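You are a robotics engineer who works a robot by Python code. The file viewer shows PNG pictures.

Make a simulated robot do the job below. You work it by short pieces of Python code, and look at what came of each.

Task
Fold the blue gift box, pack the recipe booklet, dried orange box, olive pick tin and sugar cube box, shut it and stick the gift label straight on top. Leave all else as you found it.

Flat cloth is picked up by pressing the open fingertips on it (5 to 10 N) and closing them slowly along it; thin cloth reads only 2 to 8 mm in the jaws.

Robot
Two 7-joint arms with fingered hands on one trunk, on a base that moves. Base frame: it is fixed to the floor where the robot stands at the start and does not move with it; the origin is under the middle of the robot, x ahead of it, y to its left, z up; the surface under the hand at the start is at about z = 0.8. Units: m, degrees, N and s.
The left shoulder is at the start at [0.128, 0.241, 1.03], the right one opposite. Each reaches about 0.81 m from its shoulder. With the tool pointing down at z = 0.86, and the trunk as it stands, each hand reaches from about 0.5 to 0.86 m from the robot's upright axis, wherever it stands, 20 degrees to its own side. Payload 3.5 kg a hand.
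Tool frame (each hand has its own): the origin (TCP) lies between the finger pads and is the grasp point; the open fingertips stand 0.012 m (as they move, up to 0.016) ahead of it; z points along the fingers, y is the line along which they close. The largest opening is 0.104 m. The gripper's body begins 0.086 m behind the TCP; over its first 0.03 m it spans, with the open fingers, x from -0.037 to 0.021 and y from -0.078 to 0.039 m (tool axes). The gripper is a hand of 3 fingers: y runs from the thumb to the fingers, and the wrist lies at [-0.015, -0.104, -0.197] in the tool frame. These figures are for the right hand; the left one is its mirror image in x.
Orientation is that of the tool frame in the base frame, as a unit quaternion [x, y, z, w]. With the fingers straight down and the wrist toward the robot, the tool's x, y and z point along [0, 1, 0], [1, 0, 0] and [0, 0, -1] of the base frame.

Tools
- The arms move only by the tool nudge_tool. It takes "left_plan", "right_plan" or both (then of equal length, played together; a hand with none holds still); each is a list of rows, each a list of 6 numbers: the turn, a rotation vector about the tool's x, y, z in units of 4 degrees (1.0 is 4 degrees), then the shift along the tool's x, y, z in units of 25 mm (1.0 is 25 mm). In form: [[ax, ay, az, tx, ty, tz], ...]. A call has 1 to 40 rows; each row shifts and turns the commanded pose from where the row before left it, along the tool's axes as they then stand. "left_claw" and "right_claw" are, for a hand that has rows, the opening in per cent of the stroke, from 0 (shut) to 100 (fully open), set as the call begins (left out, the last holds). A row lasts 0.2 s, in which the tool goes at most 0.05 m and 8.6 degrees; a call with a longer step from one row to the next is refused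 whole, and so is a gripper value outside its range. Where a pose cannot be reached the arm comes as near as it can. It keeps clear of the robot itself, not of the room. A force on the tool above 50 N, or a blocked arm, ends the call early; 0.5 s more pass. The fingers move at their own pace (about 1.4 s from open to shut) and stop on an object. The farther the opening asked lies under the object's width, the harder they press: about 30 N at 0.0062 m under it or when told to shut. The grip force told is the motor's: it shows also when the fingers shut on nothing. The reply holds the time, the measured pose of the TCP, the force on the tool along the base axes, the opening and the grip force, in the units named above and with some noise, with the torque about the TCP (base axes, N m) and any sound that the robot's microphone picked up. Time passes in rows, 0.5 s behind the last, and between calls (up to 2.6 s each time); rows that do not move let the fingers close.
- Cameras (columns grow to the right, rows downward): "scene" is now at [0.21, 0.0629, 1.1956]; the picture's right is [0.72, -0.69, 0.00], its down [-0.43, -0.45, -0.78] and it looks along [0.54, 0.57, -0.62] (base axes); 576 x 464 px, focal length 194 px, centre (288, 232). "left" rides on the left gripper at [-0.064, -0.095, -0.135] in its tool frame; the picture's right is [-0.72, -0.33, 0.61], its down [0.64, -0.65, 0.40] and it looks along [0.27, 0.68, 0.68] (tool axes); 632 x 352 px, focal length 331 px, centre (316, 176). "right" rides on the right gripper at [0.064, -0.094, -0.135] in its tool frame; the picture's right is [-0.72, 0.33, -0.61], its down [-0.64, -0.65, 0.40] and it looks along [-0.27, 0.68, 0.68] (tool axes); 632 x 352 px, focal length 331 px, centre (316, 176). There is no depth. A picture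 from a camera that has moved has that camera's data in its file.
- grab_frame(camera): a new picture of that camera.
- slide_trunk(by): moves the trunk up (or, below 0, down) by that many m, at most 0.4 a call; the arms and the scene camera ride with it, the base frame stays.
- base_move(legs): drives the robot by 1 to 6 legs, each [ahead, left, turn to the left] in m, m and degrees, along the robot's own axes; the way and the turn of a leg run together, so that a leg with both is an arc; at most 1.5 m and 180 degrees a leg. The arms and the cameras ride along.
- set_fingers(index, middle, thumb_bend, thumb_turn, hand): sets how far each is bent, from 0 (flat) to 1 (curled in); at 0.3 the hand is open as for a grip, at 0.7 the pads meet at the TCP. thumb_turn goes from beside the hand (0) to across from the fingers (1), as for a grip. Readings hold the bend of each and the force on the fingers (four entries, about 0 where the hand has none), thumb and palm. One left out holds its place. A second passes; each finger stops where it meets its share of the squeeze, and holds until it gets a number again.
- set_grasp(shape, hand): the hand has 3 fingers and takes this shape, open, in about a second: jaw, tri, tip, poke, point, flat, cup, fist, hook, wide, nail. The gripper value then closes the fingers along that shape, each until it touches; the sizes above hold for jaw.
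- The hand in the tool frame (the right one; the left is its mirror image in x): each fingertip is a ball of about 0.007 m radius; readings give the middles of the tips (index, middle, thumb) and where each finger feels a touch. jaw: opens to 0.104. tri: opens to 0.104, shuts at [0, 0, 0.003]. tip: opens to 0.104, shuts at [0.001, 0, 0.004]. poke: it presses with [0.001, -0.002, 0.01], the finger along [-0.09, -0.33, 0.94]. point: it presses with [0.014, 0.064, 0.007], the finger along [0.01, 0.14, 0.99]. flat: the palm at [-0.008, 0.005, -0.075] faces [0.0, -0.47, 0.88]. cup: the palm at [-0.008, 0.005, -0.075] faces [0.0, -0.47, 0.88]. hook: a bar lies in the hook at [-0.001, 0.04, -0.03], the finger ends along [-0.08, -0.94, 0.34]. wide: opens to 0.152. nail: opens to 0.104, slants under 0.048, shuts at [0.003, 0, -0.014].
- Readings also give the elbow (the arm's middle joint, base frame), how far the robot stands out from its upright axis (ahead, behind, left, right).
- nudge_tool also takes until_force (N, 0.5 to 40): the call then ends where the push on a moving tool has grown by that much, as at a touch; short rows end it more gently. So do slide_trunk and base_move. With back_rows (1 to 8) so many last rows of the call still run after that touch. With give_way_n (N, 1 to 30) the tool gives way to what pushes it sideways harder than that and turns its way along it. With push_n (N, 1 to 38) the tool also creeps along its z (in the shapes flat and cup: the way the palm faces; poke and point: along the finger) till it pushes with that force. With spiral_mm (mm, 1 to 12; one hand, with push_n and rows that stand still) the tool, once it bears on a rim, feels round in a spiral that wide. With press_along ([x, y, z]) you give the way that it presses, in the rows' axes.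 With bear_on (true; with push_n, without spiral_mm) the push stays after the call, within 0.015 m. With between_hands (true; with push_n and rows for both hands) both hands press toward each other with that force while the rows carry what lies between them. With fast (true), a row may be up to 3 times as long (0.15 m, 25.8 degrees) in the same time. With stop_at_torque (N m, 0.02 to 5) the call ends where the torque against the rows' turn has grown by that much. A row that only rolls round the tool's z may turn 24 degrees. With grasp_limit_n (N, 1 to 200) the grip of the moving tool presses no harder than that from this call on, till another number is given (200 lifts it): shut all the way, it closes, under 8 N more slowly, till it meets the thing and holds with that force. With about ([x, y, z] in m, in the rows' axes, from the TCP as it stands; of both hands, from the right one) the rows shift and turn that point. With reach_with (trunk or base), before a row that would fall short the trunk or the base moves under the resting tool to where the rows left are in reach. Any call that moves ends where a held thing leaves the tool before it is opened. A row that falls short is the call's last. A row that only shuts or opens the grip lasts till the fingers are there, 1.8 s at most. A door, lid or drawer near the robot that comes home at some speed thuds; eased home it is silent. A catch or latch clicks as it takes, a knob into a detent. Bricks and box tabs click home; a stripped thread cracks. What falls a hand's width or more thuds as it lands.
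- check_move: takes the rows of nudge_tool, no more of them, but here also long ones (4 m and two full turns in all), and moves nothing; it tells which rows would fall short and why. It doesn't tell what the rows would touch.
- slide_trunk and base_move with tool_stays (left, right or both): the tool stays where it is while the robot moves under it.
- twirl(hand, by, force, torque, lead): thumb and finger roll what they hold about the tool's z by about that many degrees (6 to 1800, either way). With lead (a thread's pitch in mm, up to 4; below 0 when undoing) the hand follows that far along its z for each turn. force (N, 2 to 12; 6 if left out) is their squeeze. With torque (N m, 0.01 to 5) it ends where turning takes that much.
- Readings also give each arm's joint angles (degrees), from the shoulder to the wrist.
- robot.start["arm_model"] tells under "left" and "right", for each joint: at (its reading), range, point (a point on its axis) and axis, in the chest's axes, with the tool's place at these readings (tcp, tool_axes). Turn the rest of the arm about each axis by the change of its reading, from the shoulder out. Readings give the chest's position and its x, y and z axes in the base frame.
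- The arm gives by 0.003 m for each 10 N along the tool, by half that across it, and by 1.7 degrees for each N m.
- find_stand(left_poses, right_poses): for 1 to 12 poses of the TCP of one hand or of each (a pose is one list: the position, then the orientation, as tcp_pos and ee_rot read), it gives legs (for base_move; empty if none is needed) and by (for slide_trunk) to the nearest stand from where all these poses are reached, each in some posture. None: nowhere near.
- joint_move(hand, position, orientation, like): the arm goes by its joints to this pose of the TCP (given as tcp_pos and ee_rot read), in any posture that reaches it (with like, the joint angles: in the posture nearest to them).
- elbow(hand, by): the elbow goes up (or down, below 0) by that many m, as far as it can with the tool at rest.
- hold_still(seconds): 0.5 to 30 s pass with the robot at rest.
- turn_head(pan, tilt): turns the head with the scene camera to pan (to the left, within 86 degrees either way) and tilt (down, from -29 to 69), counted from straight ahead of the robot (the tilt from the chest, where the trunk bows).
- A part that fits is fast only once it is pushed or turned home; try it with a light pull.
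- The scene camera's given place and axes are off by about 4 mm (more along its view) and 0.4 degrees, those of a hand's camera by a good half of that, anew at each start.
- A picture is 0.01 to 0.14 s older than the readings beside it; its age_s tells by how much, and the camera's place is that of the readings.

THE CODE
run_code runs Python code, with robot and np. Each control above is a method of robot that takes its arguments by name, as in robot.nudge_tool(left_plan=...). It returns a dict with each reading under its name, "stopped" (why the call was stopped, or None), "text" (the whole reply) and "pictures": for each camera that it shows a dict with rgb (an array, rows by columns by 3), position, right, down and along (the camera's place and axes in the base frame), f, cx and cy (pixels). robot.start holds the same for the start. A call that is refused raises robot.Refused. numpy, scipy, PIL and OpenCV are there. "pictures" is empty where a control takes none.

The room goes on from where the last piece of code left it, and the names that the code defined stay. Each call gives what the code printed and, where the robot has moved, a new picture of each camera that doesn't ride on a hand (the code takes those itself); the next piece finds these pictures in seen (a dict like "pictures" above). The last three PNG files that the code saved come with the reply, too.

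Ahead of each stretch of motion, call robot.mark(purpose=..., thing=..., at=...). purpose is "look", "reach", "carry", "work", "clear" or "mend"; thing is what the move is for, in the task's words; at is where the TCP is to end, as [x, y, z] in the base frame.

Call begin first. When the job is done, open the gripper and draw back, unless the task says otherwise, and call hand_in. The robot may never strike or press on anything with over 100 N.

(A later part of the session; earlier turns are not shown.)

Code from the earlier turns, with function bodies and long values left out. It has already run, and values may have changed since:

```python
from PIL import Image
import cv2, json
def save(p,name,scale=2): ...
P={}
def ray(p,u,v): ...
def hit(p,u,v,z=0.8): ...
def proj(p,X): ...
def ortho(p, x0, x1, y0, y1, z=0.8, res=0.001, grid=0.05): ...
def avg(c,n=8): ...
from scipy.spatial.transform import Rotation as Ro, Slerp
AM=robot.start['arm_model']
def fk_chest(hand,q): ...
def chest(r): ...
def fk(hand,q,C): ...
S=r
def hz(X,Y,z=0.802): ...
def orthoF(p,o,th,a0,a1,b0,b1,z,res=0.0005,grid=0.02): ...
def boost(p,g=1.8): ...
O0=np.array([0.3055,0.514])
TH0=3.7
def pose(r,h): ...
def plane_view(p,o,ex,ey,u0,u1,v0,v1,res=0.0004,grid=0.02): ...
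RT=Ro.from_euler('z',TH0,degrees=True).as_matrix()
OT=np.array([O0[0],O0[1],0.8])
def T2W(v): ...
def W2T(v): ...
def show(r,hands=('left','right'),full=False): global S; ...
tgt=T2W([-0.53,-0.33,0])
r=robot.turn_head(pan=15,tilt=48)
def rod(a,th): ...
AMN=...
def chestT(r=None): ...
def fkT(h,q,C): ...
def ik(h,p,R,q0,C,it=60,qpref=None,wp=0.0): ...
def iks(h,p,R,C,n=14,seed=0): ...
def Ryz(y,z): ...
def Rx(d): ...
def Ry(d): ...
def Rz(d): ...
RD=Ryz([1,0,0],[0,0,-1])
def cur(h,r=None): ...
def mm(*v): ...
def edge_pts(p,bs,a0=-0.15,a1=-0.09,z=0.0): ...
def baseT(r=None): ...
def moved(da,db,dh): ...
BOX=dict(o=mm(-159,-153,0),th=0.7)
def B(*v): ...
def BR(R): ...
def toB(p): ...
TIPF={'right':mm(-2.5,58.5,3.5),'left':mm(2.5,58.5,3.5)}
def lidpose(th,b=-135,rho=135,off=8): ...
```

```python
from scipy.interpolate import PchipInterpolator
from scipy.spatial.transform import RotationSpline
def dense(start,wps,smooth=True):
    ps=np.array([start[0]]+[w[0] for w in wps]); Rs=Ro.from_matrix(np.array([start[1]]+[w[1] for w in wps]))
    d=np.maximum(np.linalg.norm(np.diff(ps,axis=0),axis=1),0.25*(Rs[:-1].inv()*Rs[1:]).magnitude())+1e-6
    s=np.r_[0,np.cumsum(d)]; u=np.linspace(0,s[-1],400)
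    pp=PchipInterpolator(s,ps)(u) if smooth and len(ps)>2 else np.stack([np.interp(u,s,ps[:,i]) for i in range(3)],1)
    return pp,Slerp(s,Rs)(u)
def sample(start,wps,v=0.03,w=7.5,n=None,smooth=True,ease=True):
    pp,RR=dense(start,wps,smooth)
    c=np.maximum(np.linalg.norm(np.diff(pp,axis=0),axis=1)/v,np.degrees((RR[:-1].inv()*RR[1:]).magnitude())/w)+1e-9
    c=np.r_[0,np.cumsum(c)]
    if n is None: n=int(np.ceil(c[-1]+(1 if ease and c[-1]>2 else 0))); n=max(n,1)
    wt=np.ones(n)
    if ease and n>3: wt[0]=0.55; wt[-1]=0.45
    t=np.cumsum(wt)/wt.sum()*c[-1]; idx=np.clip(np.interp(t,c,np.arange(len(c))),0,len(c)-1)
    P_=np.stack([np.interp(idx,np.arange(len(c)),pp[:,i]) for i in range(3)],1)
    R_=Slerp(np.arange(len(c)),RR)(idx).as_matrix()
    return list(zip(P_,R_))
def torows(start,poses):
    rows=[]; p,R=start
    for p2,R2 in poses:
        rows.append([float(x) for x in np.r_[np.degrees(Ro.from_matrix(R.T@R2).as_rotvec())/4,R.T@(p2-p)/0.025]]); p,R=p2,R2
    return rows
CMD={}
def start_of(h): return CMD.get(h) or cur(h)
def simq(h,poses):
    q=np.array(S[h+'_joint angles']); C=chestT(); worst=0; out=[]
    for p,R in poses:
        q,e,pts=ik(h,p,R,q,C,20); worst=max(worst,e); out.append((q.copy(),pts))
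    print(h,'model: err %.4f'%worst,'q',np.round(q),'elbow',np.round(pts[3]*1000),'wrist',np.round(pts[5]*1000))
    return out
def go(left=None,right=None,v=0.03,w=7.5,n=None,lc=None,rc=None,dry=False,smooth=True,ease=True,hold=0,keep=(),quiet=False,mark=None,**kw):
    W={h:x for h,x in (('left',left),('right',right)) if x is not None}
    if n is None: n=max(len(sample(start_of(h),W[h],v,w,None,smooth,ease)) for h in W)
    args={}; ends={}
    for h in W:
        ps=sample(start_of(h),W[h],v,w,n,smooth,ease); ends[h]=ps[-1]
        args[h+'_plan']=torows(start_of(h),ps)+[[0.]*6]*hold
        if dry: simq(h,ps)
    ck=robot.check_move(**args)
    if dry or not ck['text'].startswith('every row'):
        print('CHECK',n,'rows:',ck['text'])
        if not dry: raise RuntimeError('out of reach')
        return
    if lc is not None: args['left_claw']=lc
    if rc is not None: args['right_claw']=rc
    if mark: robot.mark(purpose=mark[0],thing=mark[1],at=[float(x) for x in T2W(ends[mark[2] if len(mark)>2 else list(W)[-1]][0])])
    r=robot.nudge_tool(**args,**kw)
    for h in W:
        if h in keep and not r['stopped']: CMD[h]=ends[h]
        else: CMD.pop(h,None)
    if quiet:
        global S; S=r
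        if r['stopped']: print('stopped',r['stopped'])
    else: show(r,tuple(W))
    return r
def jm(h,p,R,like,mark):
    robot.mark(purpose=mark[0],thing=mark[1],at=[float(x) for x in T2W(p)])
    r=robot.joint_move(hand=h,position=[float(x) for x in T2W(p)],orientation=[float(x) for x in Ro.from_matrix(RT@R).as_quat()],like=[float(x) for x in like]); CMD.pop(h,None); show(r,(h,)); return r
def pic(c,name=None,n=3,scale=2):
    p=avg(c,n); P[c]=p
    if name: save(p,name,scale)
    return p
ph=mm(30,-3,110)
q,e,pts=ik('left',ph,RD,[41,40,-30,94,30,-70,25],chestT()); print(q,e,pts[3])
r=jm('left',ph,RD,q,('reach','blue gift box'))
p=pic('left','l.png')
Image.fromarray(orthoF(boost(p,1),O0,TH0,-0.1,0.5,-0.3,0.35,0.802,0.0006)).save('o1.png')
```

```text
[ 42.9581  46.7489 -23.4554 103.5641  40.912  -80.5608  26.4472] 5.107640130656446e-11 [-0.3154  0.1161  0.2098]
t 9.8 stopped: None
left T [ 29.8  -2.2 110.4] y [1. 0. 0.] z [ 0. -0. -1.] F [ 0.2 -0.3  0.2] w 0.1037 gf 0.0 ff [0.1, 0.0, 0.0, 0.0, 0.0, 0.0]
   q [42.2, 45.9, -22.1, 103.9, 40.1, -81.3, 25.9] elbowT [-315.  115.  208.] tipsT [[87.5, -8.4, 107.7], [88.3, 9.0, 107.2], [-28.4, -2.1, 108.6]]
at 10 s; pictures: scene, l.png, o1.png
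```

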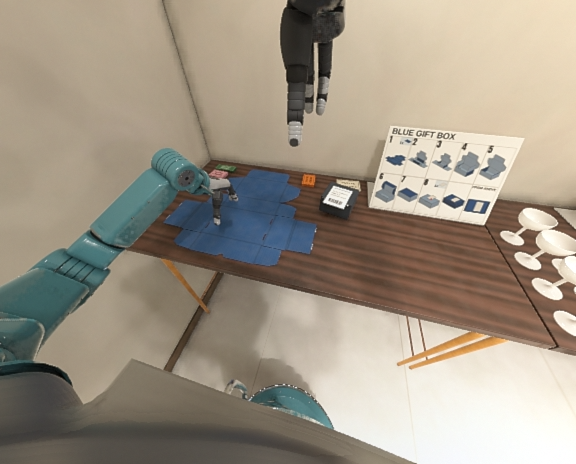

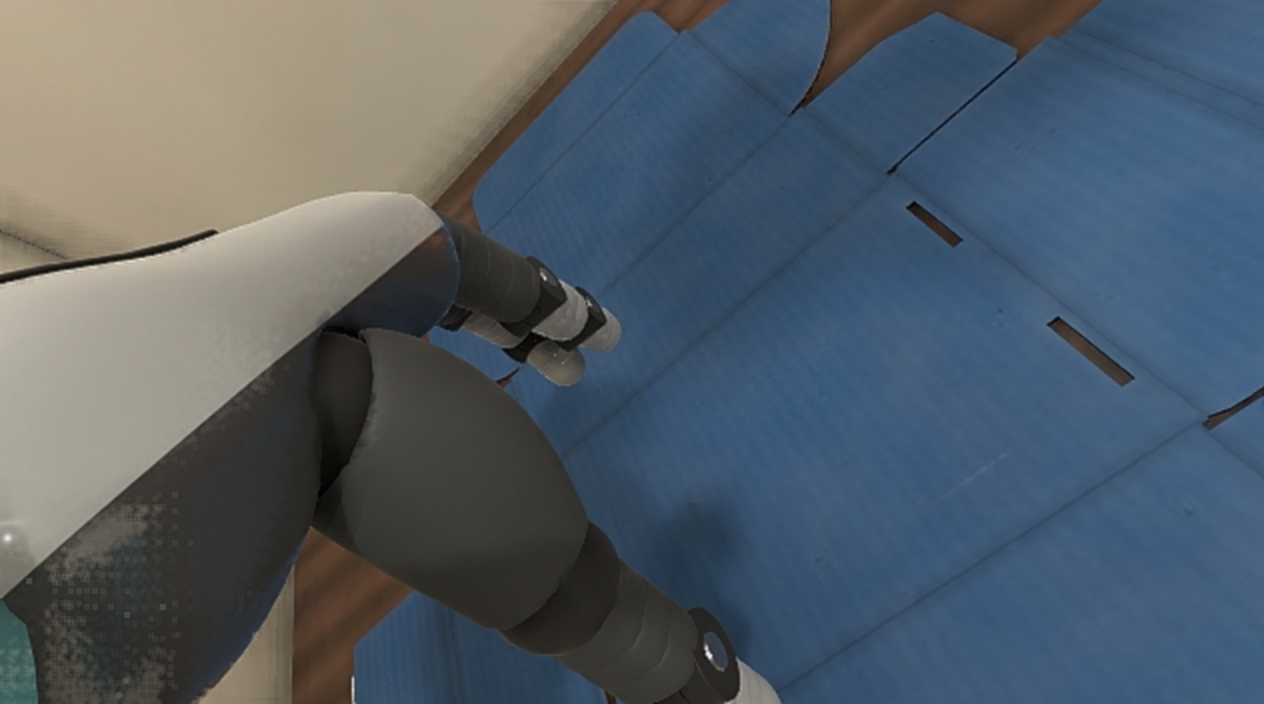

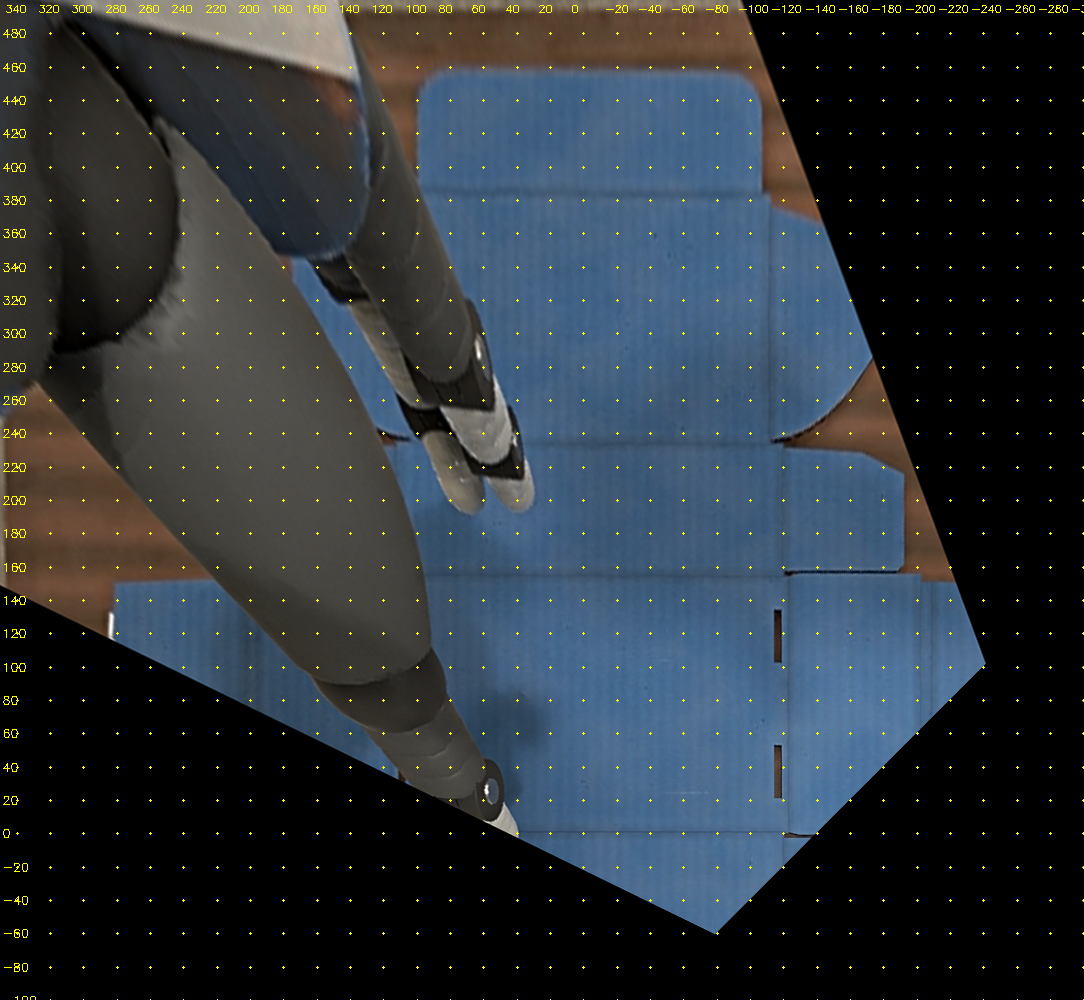

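```python
r=go(left=[(mm(39,-3,26),RD)],v=0.022,lc=40,mark=('reach','blue gift box'))
print(r['left_fingertips'])
t=np.array(r['left_fingertips']); tilt=np.degrees(np.arctan2(t[:2,2].max()-t[2,2],t[:2,1].mean()-t[2,1])); print('tilt',tilt)
RH=Ry(-tilt)@RD
r=go(left=[(mm(39,-3,20),RH),(mm(39,-3,6),RH)],v=0.003,ease=False,until_force=5,mark=('reach','blue gift box'))
print(r['text'][-600:])
```

```text
t 11.4 stopped: None
left T [38.2 -3.  25.1] y [1. 0. 0.] z [ 0. -0. -1.] F [-0.7  0.1 -0.1] w 0.0419 gf 0.1 ff [0.1, 0.0, 0.0, 0.1, 0.1, 0.1]
   q [35.8, 42.2, -24.7, 95.4, 34.3, -68.8, 23.9] elbowT [-330.   96.  179.] tipsT [[66.4, -8.5, 21.6], [65.8, 8.1, 22.1], [10.6, -3.8, 21.9]]
   * left joints allow a turn about the tool's z of [90.0, -130.0]
[[-0.0056, 0.0282, 0.0036], [0.011, 0.0276, 0.0031], [-0.0008, -0.0276, 0.0031]]
tilt 0.5161642297648366
t 13.2 stopped: stopped in row 7 (left hand): the force on the tool changed by as much as was asked; the commanded pose now lies on the row's line, as far along as the tool got
left T [39.1 -3.2 15.7] y [ 1.   -0.01  0.  ] z [ 0. -0. -1.] F [-0.4 -0.6  0.5] w 0.0412 gf 0.0 ff [0.0, 0.0, 0.0, 0.0, 0.7, 0.0]
   q [36.0, 42.4, -26.4, 93.7, 34.7, -66.4, 23.8] elbowT [-328.   99.  176.] tipsT [[67.2, -9.0, 12.2], [66.8, 7.6, 12.7], [10.1, -2.5, 11.8]]
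   * left_touch [None, None, [-0.0045, -0.0329, 0.0127]]
   * left joints allow a turn about the tool's z of [90.0, -130.0]
   * stopped in row 7 (left hand) the force on the tool changed by as much as was asked; the commanded pose now lies on the row's line, as far along as the tool got
133.2, -0.8, -76.3, 83.4, -94.1, 103.3, -96.7]
right_elbow: [0.1252, -0.047, 1.3459]
left joints allow a turn about the tool's z of: [90.0, -130.0]
trunk travel left (down, up): [-0.27, 0.484]
robot x, y, heading: [-0.2063, 0.1467, 3.6]
stands out: [0.636, 0.24, 0.51, 0.297]
chest position: [-0.1518, 0.1481, 1.1765]
chest axes: [[0.9865, 0.0596, -0.1524], [-0.0603, 0.9982, 0.0001], [0.1521, 0.0091, 0.9883]]
head pan, tilt: [15.0, 47.9]
stopped in row 7 (left hand): the force on the tool changed by as much as was asked; the commanded pose now lies on the row's line, as far along as the tool got
at 13 s; pictures: scene
```

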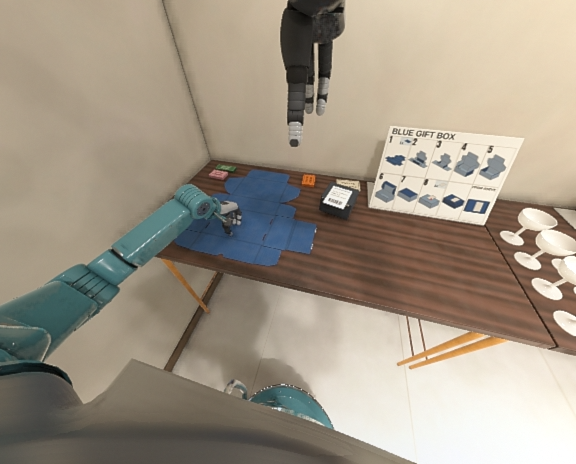

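```python
def oT(p,name,a0=-0.3,a1=0.35,b0=-0.5,b1=0.2,z=0.8025,res=0.0006,g=1):
    Image.fromarray(orthoF(boost(p,g),O0,TH0,a0,a1,b0,b1,z,res)).save(name)
r=go(left=[(mm(39,-3,15),RD)],n=2,hold=1,push_n=6,mark=('work','blue gift box'))
z0=cur('left')[0][2]
r=go(left=[(np.array([0.037,-0.028,z0]),RD)],v=0.008,push_n=6,mark=('carry','blue gift box'))
p=pic('left'); oT(p,'o1.png',-0.1,0.5,-0.3,0.35)
```

```text
t 14.0 stopped: None
left T [39.9 -3.5 14.1] y [1. 0. 0.] z [ 0. -0. -1.] F [-1.  -0.   7.5] w 0.0434 gf 0.0 ff [2.1, 0.0, 0.1, 0.1, 5.5, 0.1]
   q [35.8, 42.2, -26.3, 93.6, 34.1, -66.1, 24.3] elbowT [-331.   96.  177.] tipsT [[68.1, -9.0, 10.6], [67.5, 7.6, 11.1], [10.7, -3.3, 11.7]]
   * left_touch [[-0.0104, 0.0288, 0.0122], None, [-0.0042, -0.0332, 0.0105]]
   * left joints allow a turn about the tool's z of [90.0, -130.0]
t 15.6 stopped: None
left T [ 37.1 -26.2  14.6] y [ 1.  0. -0.] z [-0.  0. -1.] F [-0.   1.4  4. ] w 0.0422 gf 0.0 ff [1.1, 0.0, 0.0, 0.0, 2.9, 0.0]
   q [36.4, 40.0, -27.7, 95.6, 31.3, -69.0, 26.9] elbowT [-324.   88.  172.] tipsT [[65.2, -33.3, 10.5], [64.7, -15.2, 11.5], [8.2, -26.0, 11.7]]
   * left_touch [[-0.0111, 0.0295, 0.012], None, [-0.004, -0.0312, 0.0123]]
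   * left joints allow a turn about the tool's z of [100.0, -130.0]
at 16 s; pictures: scene, o1.png
```

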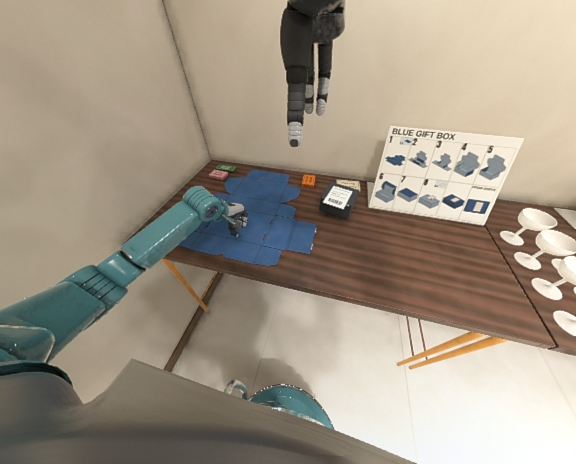

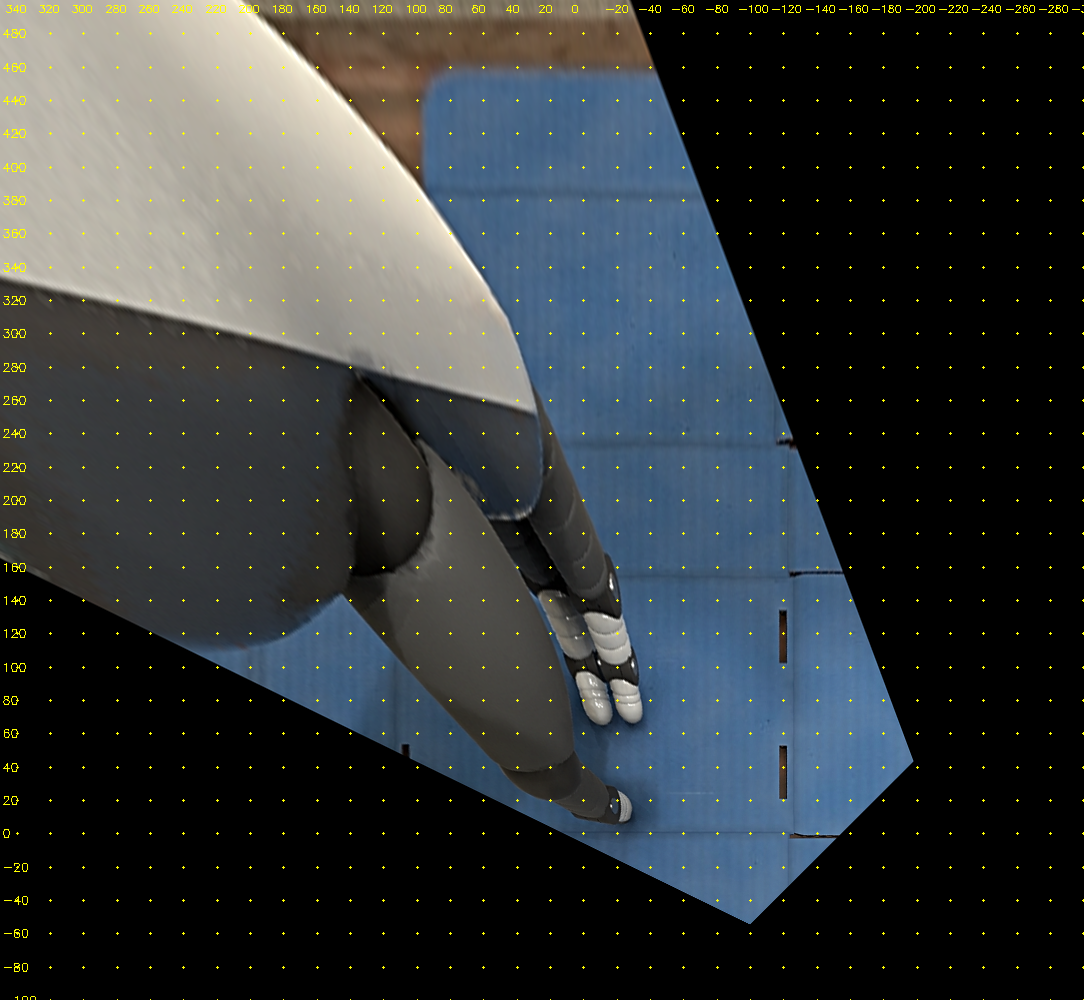

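```python
r=go(left=[(mm(55,-20,24),RD),(mm(92,-6,22),RD)],v=0.02,lc=100,mark=('mend','blue gift box'),quiet=True)
r=robot.set_fingers(index=0.15,middle=0.15,thumb_bend=0.15,hand='left'); show(r,('left',)); print(r['left_fingertips'],r['left_bend'])
pic('left','l.png')
Image.fromarray(avg('scene',4)['rgb'][160:270,170:320]).resize((1200,880),Image.LANCZOS).save('z.png')
```

```text
t 18.1 stopped: None
left T [92.7 -8.4 18.2] y [ 1.  0. -0.] z [-0.  0. -1.] F [-0.6 -0.3 -0.2] w 0.135 gf 0.1 ff [0.0, 0.0, 0.0, 0.0, 0.0, 0.0]
   q [46.3, 35.3, -29.0, 78.8, 34.1, -65.1, 18.2] elbowT [-285.   67.  188.] tipsT [[172.9, -17.3, 27.3], [176.1, 2.6, 20.7], [22.4, -7.6, 21.5]]
   * left_mean force [0.24, -0.01, 0.43]
   * right_mean force [0.43, 0.02, -0.13]
[[-0.0092, 0.0802, -0.0095], [0.0107, 0.0835, -0.0028], [0.001, -0.0703, -0.003]] [0.15, 0.15, 0.23, 0.97]
at 18 s; pictures: scene, l.png, z.png
```

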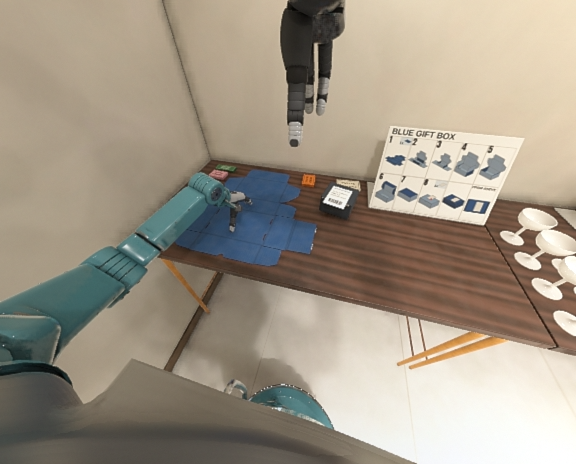

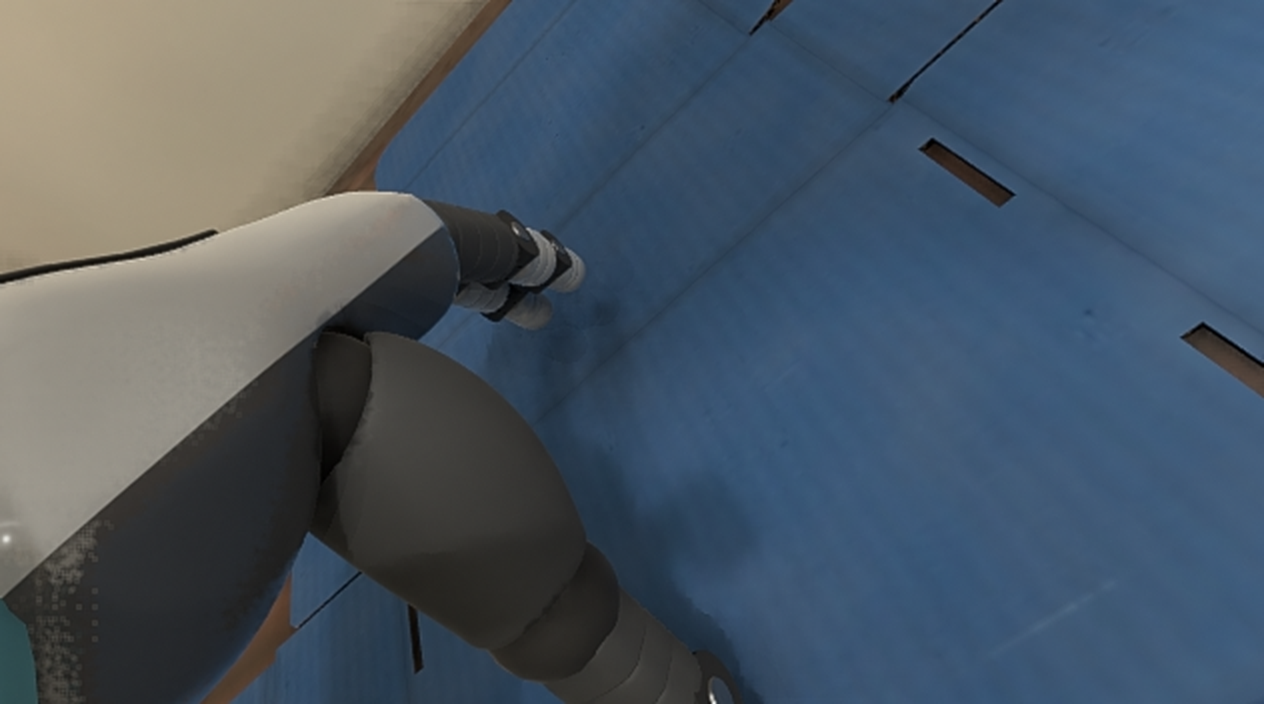

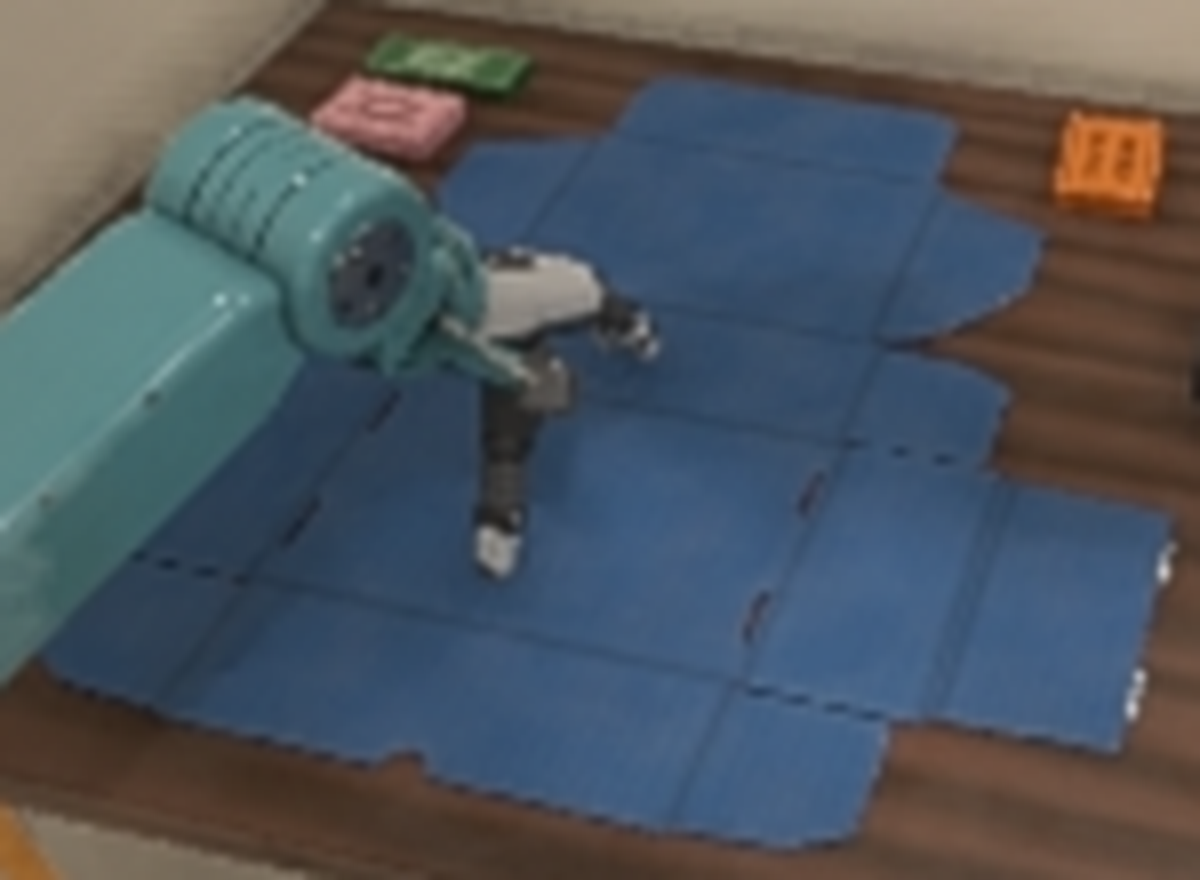

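```python
r=go(left=[(mm(82,-7,10),RD),(mm(82,-7,0),RD)],v=0.005,ease=False,until_force=4,mark=('reach','blue gift box'))
print(r['left_fingertips'],r['left_bend'])
```

```text
t 19.9 stopped: stopped in row 5 (left hand): the force on the tool changed by as much as was asked; the commanded pose now lies on the row's line, as far along as the tool got
left T [81.8 -7.   6.4] y [ 1. -0.  0.] z [ 0.  0. -1.] F [ 0.3 -1.1  0.4] w 0.1357 gf 0.1 ff [0.0, 0.2, 0.0, 0.1, 0.4, 0.0]
   q [43.2, 36.3, -28.6, 80.8, 33.6, -63.4, 18.7] elbowT [-295.   72.  180.] tipsT [[162.0, -16.5, 16.0], [165.6, 2.5, 10.0], [10.6, -0.7, 10.3]]
   * left_touch [None, [0.0103, 0.0838, 0.0031], [0.0063, -0.071, 0.0031]]
   * left joints allow a turn about the tool's z of [70.0, -100.0]
   * stopped in row 5 (left hand) the force on the tool changed by as much as was asked; the commanded pose now lies on the row's line, as far along as the tool got
[[-0.0092, 0.0802, -0.0095], [0.0098, 0.0838, -0.0035], [0.006, -0.0712, -0.004]] [0.15, 0.15, 0.08, 1.0]
at 20 s; pictures: scene
```

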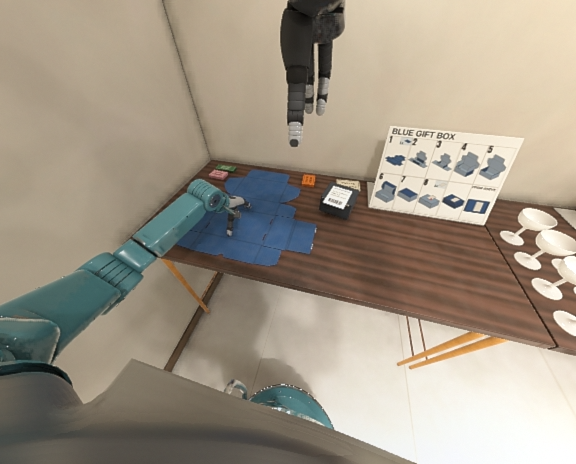

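```python
r=go(left=[(mm(82,-7,4.8),RD)],n=1,hold=1,push_n=5,mark=('work','blue gift box'),quiet=True)
z0=cur('left')[0][2]; print(z0,S['left_finger forces'])
r=go(left=[(np.array([0.022,-0.027,z0]),RD)],v=0.012,push_n=5,mark=('carry','blue gift box'))
p=pic('left'); oT(p,'o1.png',-0.15,0.45,-0.35,0.3,z=0.8033)
```

```text
0.006199999999999983 [0.1, 0.8, 0.0, 0.1, 4.4, 0.0]
t 22.2 stopped: stopped in row 5 (left hand): the held thing left the tool; the commanded pose is now the measured one
left T [ 56.  -15.9   7.7] y [ 1. -0. -0.] z [-0. -0. -1.] F [-0.4  0.4  0.6] w 0.1325 gf 0.9 ff [0.0, 0.1, 0.0, 0.1, 1.5, 0.1]
   q [38.6, 38.4, -27.6, 89.2, 32.3, -66.2, 23.0] elbowT [-314.   83.  174.] tipsT [[136.2, -25.3, 17.1], [140.9, -5.4, 11.1], [-10.4, -14.5, 9.8]]
   * left_touch [None, None, [0.0009, -0.0681, 0.0041]]
   * left joints allow a turn about the tool's z of [80.0, -120.0]
   * stopped in row 5 (left hand) the held thing left the tool; the commanded pose is now the measured one
at 22 s; pictures: scene, o1.png
```

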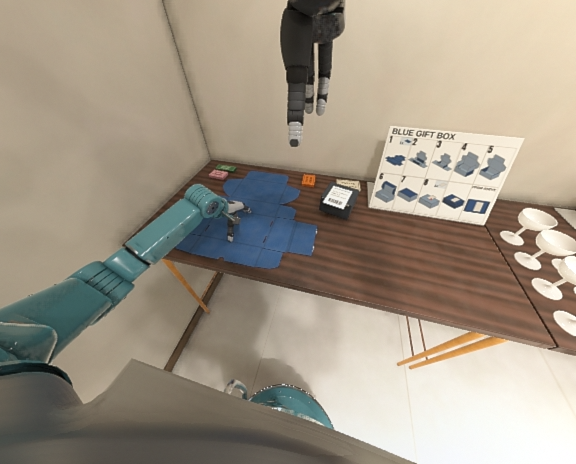

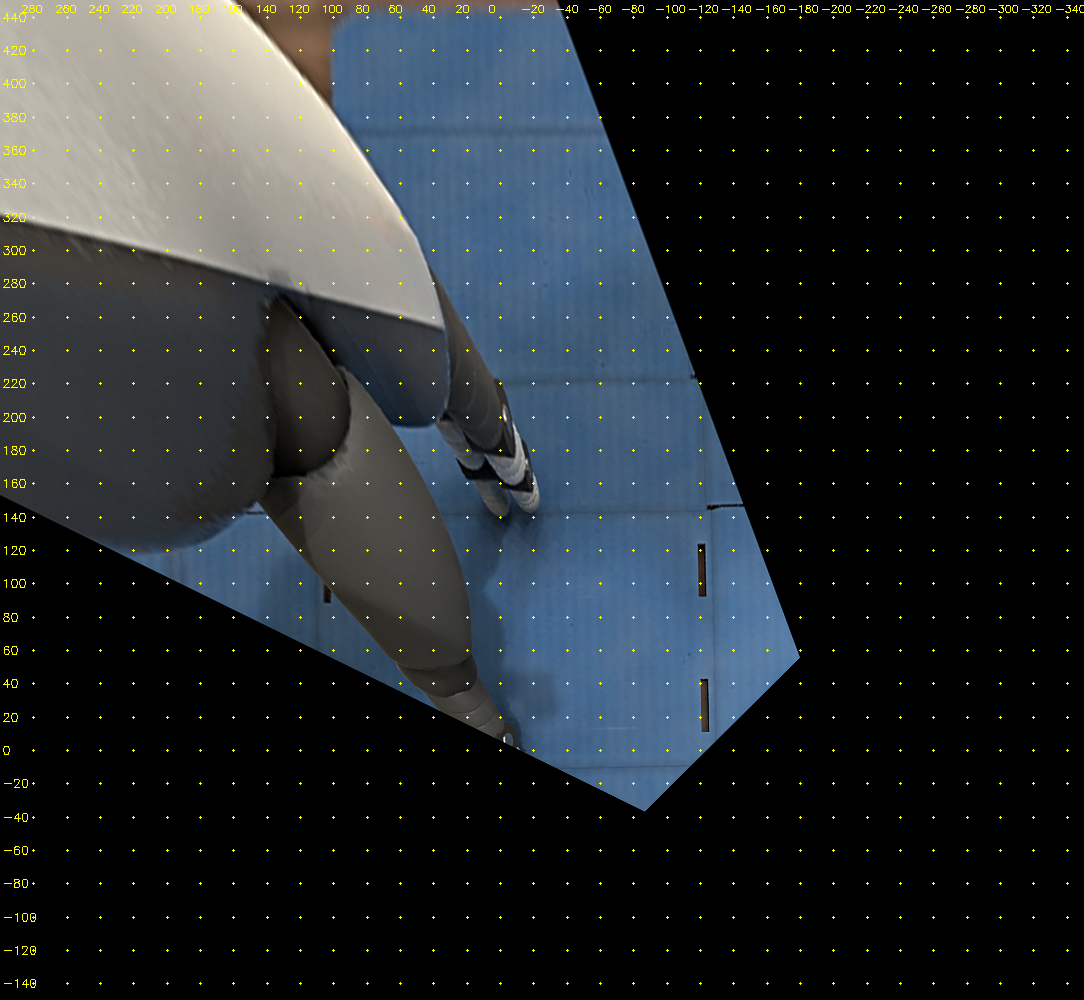

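```python
BOX=dict(o=mm(-11,-9.5,1.3),th=1.0)
RF=Rz(-60)@Ry(8)@RD
tipm=mm(0,103,-21)
pT=B(20,10,34)-RF@tipm; print(pT)
go(left=[(cur('left')[0]+mm(0,3,16),RD),(pT,RF)],dry=True)
r=go(left=[(cur('left')[0]+mm(0,3,16),RD),(pT,RF)],v=0.025,mark=('mend','blue gift box'))
r=robot.set_grasp(shape='flat',hand='left'); show(r,('left',)); print(r['left_fingertips'],r['left_bend'])
p=pic('left','l.png')
```

```text
[-0.0436  0.0917  0.0288]
left model: err 0.0000 q [ 40.  58. -26.  78.  86. -77. -60.] elbow [-348.  153.  239.] wrist [-69. 165. 239.]
CHECK 10 rows: every row is in reach
left fingertips at the last pose, as now bent (base frame): [[0.293, 0.53, 0.825], [0.311, 0.539, 0.819], [0.219, 0.658, 0.839]]
t 24.5 stopped: None
left T [-44.   91.8  28.1] y [ 0.5  -0.86 -0.13] z [-0.06  0.12 -0.99] F [-0.4  0.2  0. ] w 0.1318 gf 0.0 ff [0.0, 0.1, 0.1, 0.0, 0.0, 0.0]
   q [38.1, 57.8, -24.1, 78.5, 85.7, -76.9, -59.4] elbowT [-353.  153.  238.] tipsT [[-11.5, 17.3, 26.7], [7.7, 24.0, 20.3], [-75.7, 149.0, 39.2]]
   * left joints allow a turn about the tool's z of [100.0, -140.0]
t 25.4 stopped: None
left T [-43.8  91.5  27.9] y [ 0.5  -0.85 -0.13] z [-0.06  0.12 -0.99] F [-0.  -0.1 -0.5] w 0.096 gf 0.0 ff [0.0, 0.0, 0.0, 0.0, 0.0, 0.0]
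   q [38.2, 57.7, -24.2, 78.4, 85.5, -77.0, -59.1] elbowT [-352.  153.  236.] tipsT [[-3.5, 2.0, 39.1], [18.9, 6.0, 30.3], [-60.5, 18.2, 65.1]]
[[-0.0106, 0.0952, -0.0243], [0.0108, 0.1042, -0.0165], [-0.0514, 0.0492, -0.0444]] [0.01, 0.02, 0.32, 0.15]
at 25 s; pictures: scene, l.png
```

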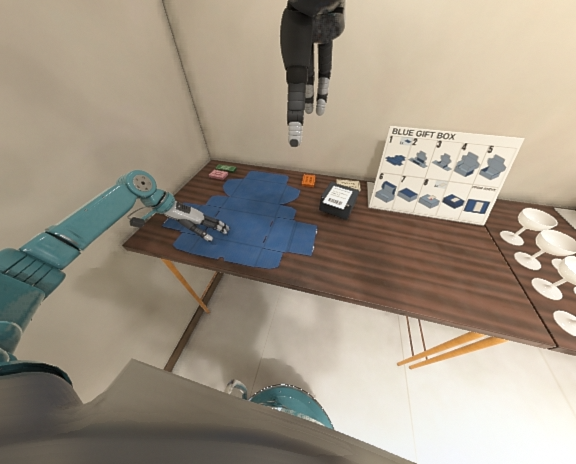

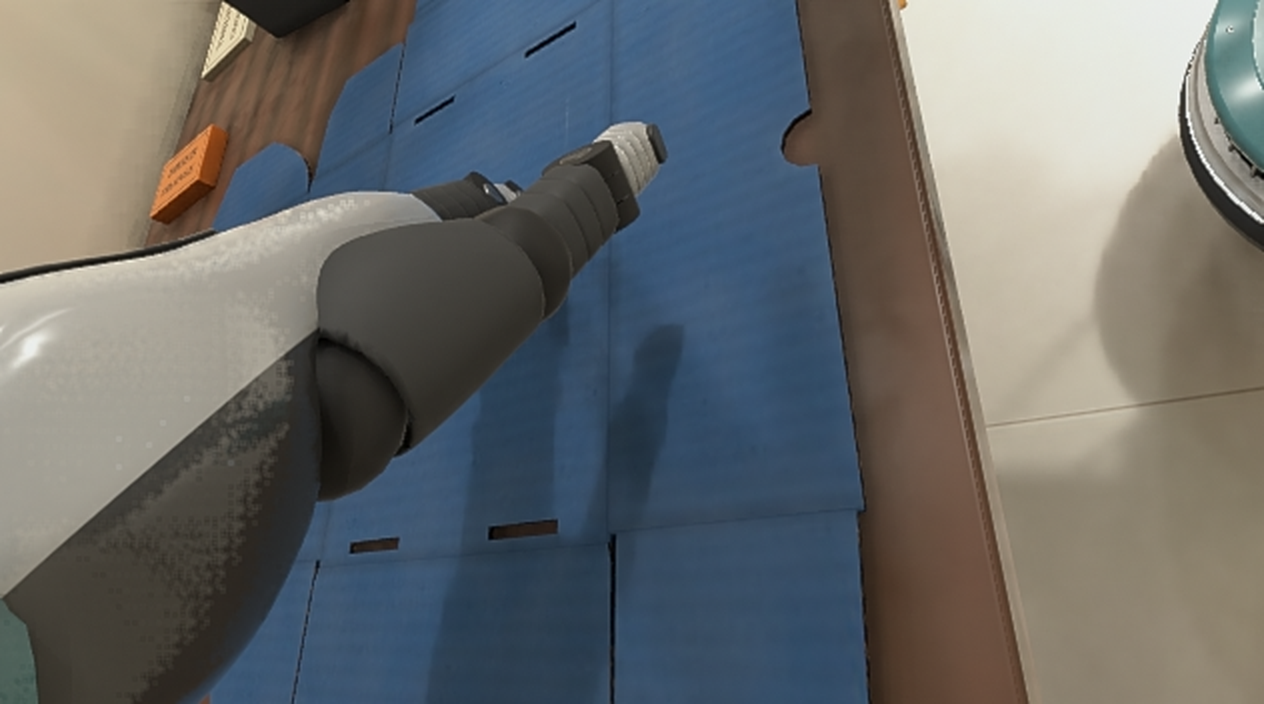

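```python
oT(P['left'],'o1.png',-0.2,0.25,-0.35,0.2,z=0.8025,res=0.0005)
FT=np.array(S['left_fingertips'])
RF2=Ry(-20)@RF
print((FT@RF2.T*1000))
tipm=FT[:2].mean(0)
pd=B(19.5,10,9)-RF2@tipm
r=go(left=[(pd+mm(0,0,7),RF2)],v=0.02,mark=('reach','blue gift box'))
r=go(left=[(pd-mm(0,0,6),RF2)],v=0.004,ease=False,until_force=3,mark=('reach','blue gift box'))
```

```text
[[ 33.5581 -89.8721  23.7224]
 [ 57.721  -85.9503  22.9642]
 [-28.7304 -73.2452  29.0459]]
t 26.7 stopped: None
left T [-38.8  90.   -8.1] y [ 0.51 -0.86  0.04] z [ 0.27  0.12 -0.95] F [-0.3 -0.9 -0.4] w 0.0 gf 0.0 ff [0.0, 0.1, 0.1, 0.1, 0.0, 0.1]
   q [16.2, 60.0, -13.4, 87.8, 89.1, -51.4, -71.3] elbowT [-411.  164.  222.] tipsT [[-6.0, -2.3, 16.1], [18.2, 2.2, 17.5], [-55.9, 16.6, 27.2]]
   * left joints allow a turn about the tool's z of [140.0, -300.0]
t 27.8 stopped: None
left T [-36.6  87.8 -16.2] y [ 0.51 -0.86  0.04] z [ 0.27  0.11 -0.96] F [-0.2  0.4  1.1] w 0.0 gf 0.0 ff [0.7, 0.6, 0.1, 0.1, 0.1, 0.0]
   q [16.4, 58.6, -13.9, 86.5, 88.8, -50.9, -72.5] elbowT [-411.  158.  214.] tipsT [[-2.9, -4.9, 9.2], [20.3, 0.1, 9.7], [-53.8, 14.6, 19.4]]
   * left_touch [[-0.0134, 0.0974, -0.021], [0.0094, 0.1055, -0.0121], None]
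   * left joints allow a turn about the tool's z of [140.0, -300.0]
at 28 s; pictures: scene, o1.png
```

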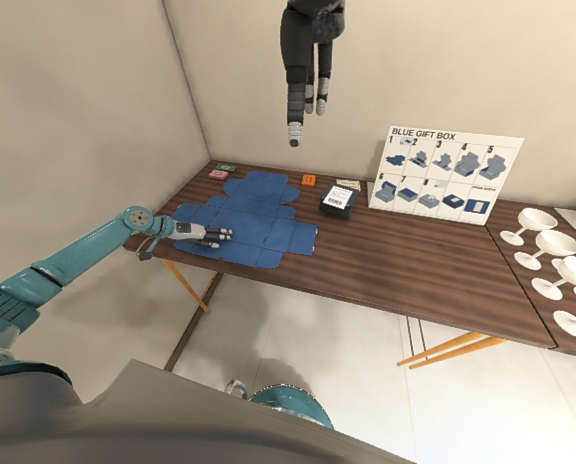

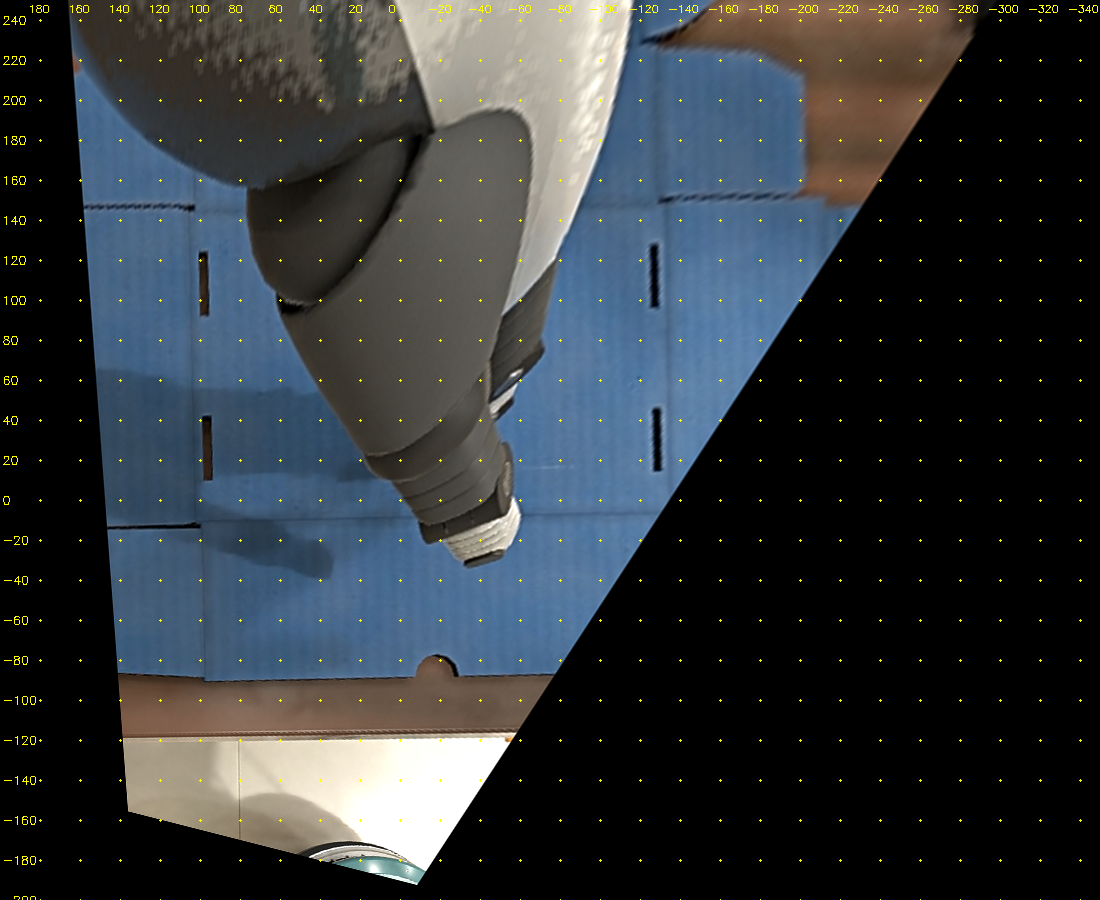

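```python
p,R=cur('left')
r=go(left=[(p-mm(0,0,3),RF2)],n=1,hold=2,keep=('left',),mark=('work','blue gift box')); print(r['left_fingertips'],r['chest position'])
```

```text
t 28.9 stopped: None
left T [-37.3  86.9 -18.5] y [ 0.52 -0.86  0.05] z [ 0.28  0.12 -0.95] F [ 0.4 -1.3  3.6] w 0.0 gf 0.1 ff [2.6, 1.0, 0.0, 0.0, 0.1, 0.1]
   q [16.1, 58.4, -13.9, 86.6, 88.4, -50.2, -72.1] elbowT [-409.  157.  216.] tipsT [[-3.5, -6.8, 8.3], [21.2, -1.2, 9.5], [-53.9, 13.5, 17.2]]
   * left_mean force [0.04, -0.45, 3.1]
   * left_touch [[-0.0134, 0.098, -0.0233], [0.0094, 0.1066, -0.0152], None]
   * right_mean force [0.26, 0.37, -0.05]
   * left joints allow a turn about the tool's z of [140.0, -140.0]
[[-0.012, 0.0988, -0.027], [0.0112, 0.1068, -0.0207], [-0.04, 0.0558, -0.0471]] [-0.1522, 0.1476, 1.1754]
at 29 s; pictures: scene
```

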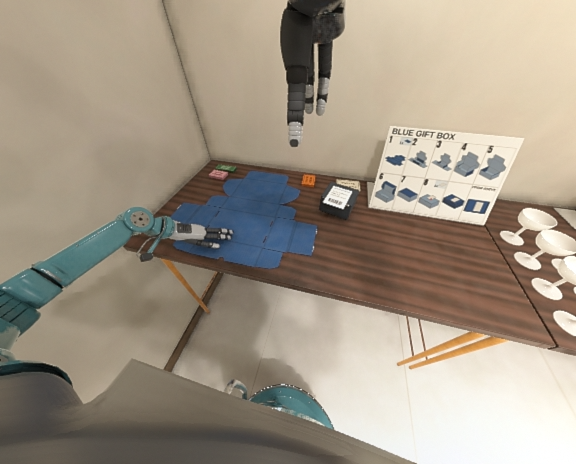

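```python
pc=CMD['left'][0].copy()
r=go(left=[(pc+mm(-4,-1,-2),RF2),(pc+mm(-65,-24,-2),RF2)],v=0.014,keep=('left',),mark=('carry','blue gift box'))
p=pic('left'); oT(p,'o1.png',-0.25,0.2,-0.35,0.2,z=0.8033,res=0.0005)
```

```text
t 30.6 stopped: None
left T [-99.7  62.1 -17.4] y [ 0.53 -0.85  0.06] z [ 0.28  0.11 -0.95] F [2.7 1.7 7.8] w 0.0 gf 0.1 ff [6.6, 0.8, 0.0, 0.0, 0.0, 0.0]
   q [-6.4, 67.9, -5.9, 103.4, 89.6, -36.7, -64.0] elbowT [-460.  181.  253.] tipsT [[-65.0, -28.2, 8.3], [-42.3, -24.2, 10.1], [-115.7, -11.1, 18.9]]
   * left_touch [[-0.0125, 0.0959, -0.0198], [0.0081, 0.1045, -0.0125], None]
   * left joints allow a turn about the tool's z of [200.0, -100.0]
at 31 s; pictures: scene, o1.png
```

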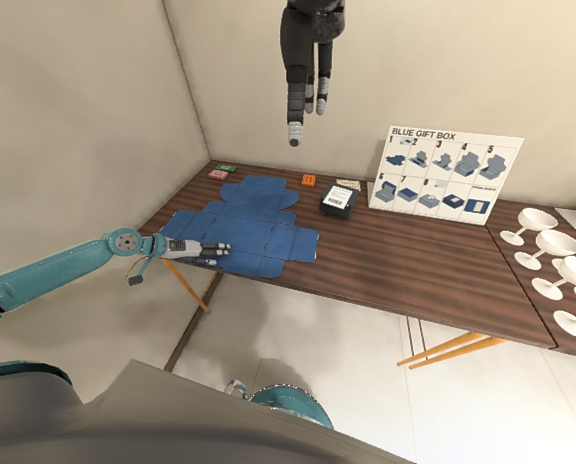

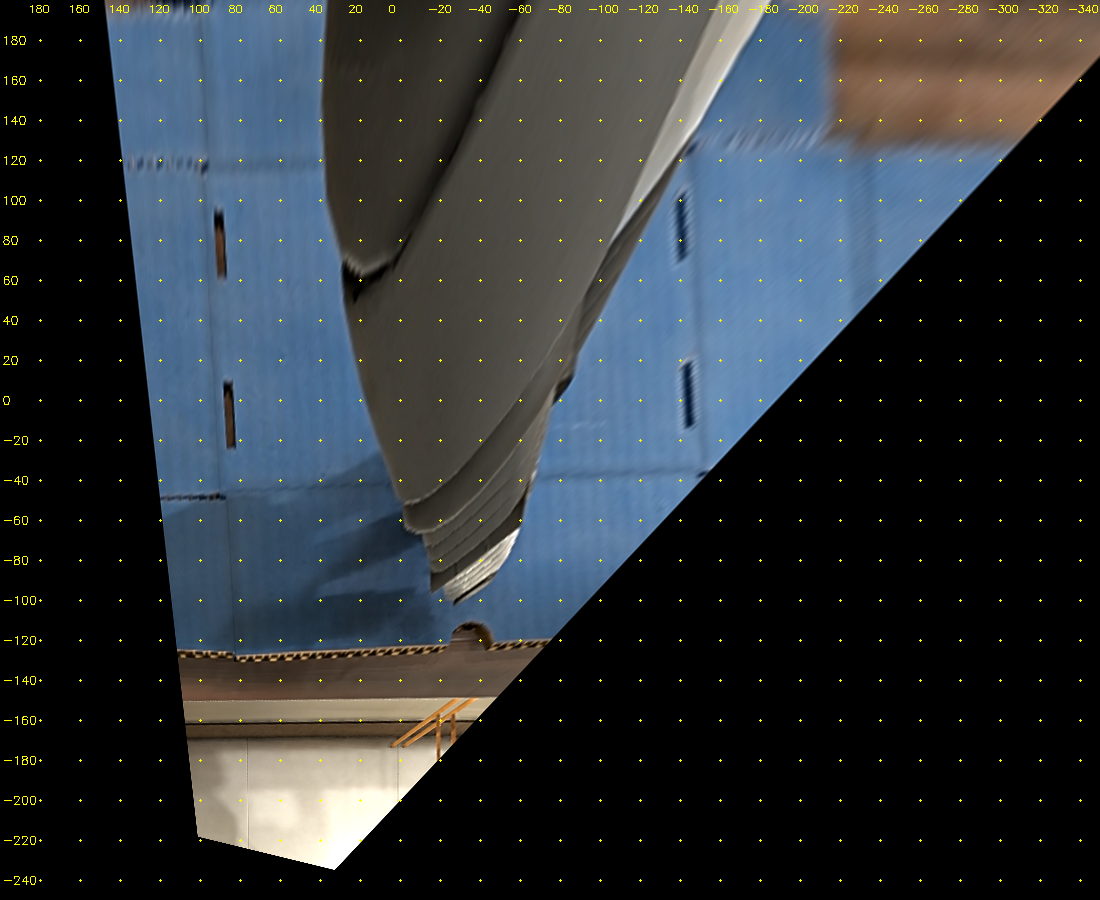

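```python
pc=CMD['left'][0].copy()
r=go(left=[(pc+mm(0,0,-2.5),RF2)],n=1,keep=('left',),mark=('work','blue gift box'))
pc=CMD['left'][0].copy()
r=go(left=[(pc+mm(-26,-14,0),RF2)],v=0.008,keep=('left',),mark=('carry','blue gift box'))
p=pic('left'); oT(p,'o1.png',-0.25,0.2,-0.35,0.2,z=0.8033,res=0.0005)
```

```text
t 31.3 stopped: None
left T [-98.7  62.4 -20.5] y [ 0.53 -0.85  0.06] z [ 0.29  0.11 -0.95] F [2.4 2.5 8.8] w 0.0 gf 0.1 ff [7.7, 1.2, 0.0, 0.0, 0.0, 0.0]
   q [-6.4, 67.6, -6.0, 103.0, 90.0, -36.6, -64.7] elbowT [-463.  181.  252.] tipsT [[-64.2, -28.3, 6.3], [-39.9, -25.1, 7.3], [-114.6, -10.7, 16.0]]
   * left_touch [[-0.0126, 0.0958, -0.0208], [0.0083, 0.1066, -0.0144], None]
   * left joints allow a turn about the tool's z of [200.0, -100.0]
t 33.0 stopped: None
left T [-124.    47.8  -19.9] y [ 0.53 -0.85  0.07] z [ 0.29  0.1  -0.95] F [ 2.7  2.6 10.8] w 0.0 gf 0.1 ff [9.4, 0.9, 0.1, 0.0, 0.0, 0.0]
   q [-16.6, 70.3, -1.4, 109.3, 87.5, -31.0, -60.1] elbowT [-476.  190.  267.] tipsT [[-89.6, -42.7, 7.5], [-64.6, -38.0, 8.7], [-140.0, -25.1, 17.0]]
   * left_touch [[-0.0125, 0.0957, -0.0214], [0.0096, 0.1038, -0.0135], None]
   * left joints allow a turn about the tool's z of [210.0, -90.0]
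at 33 s; pictures: scene, o1.png
```

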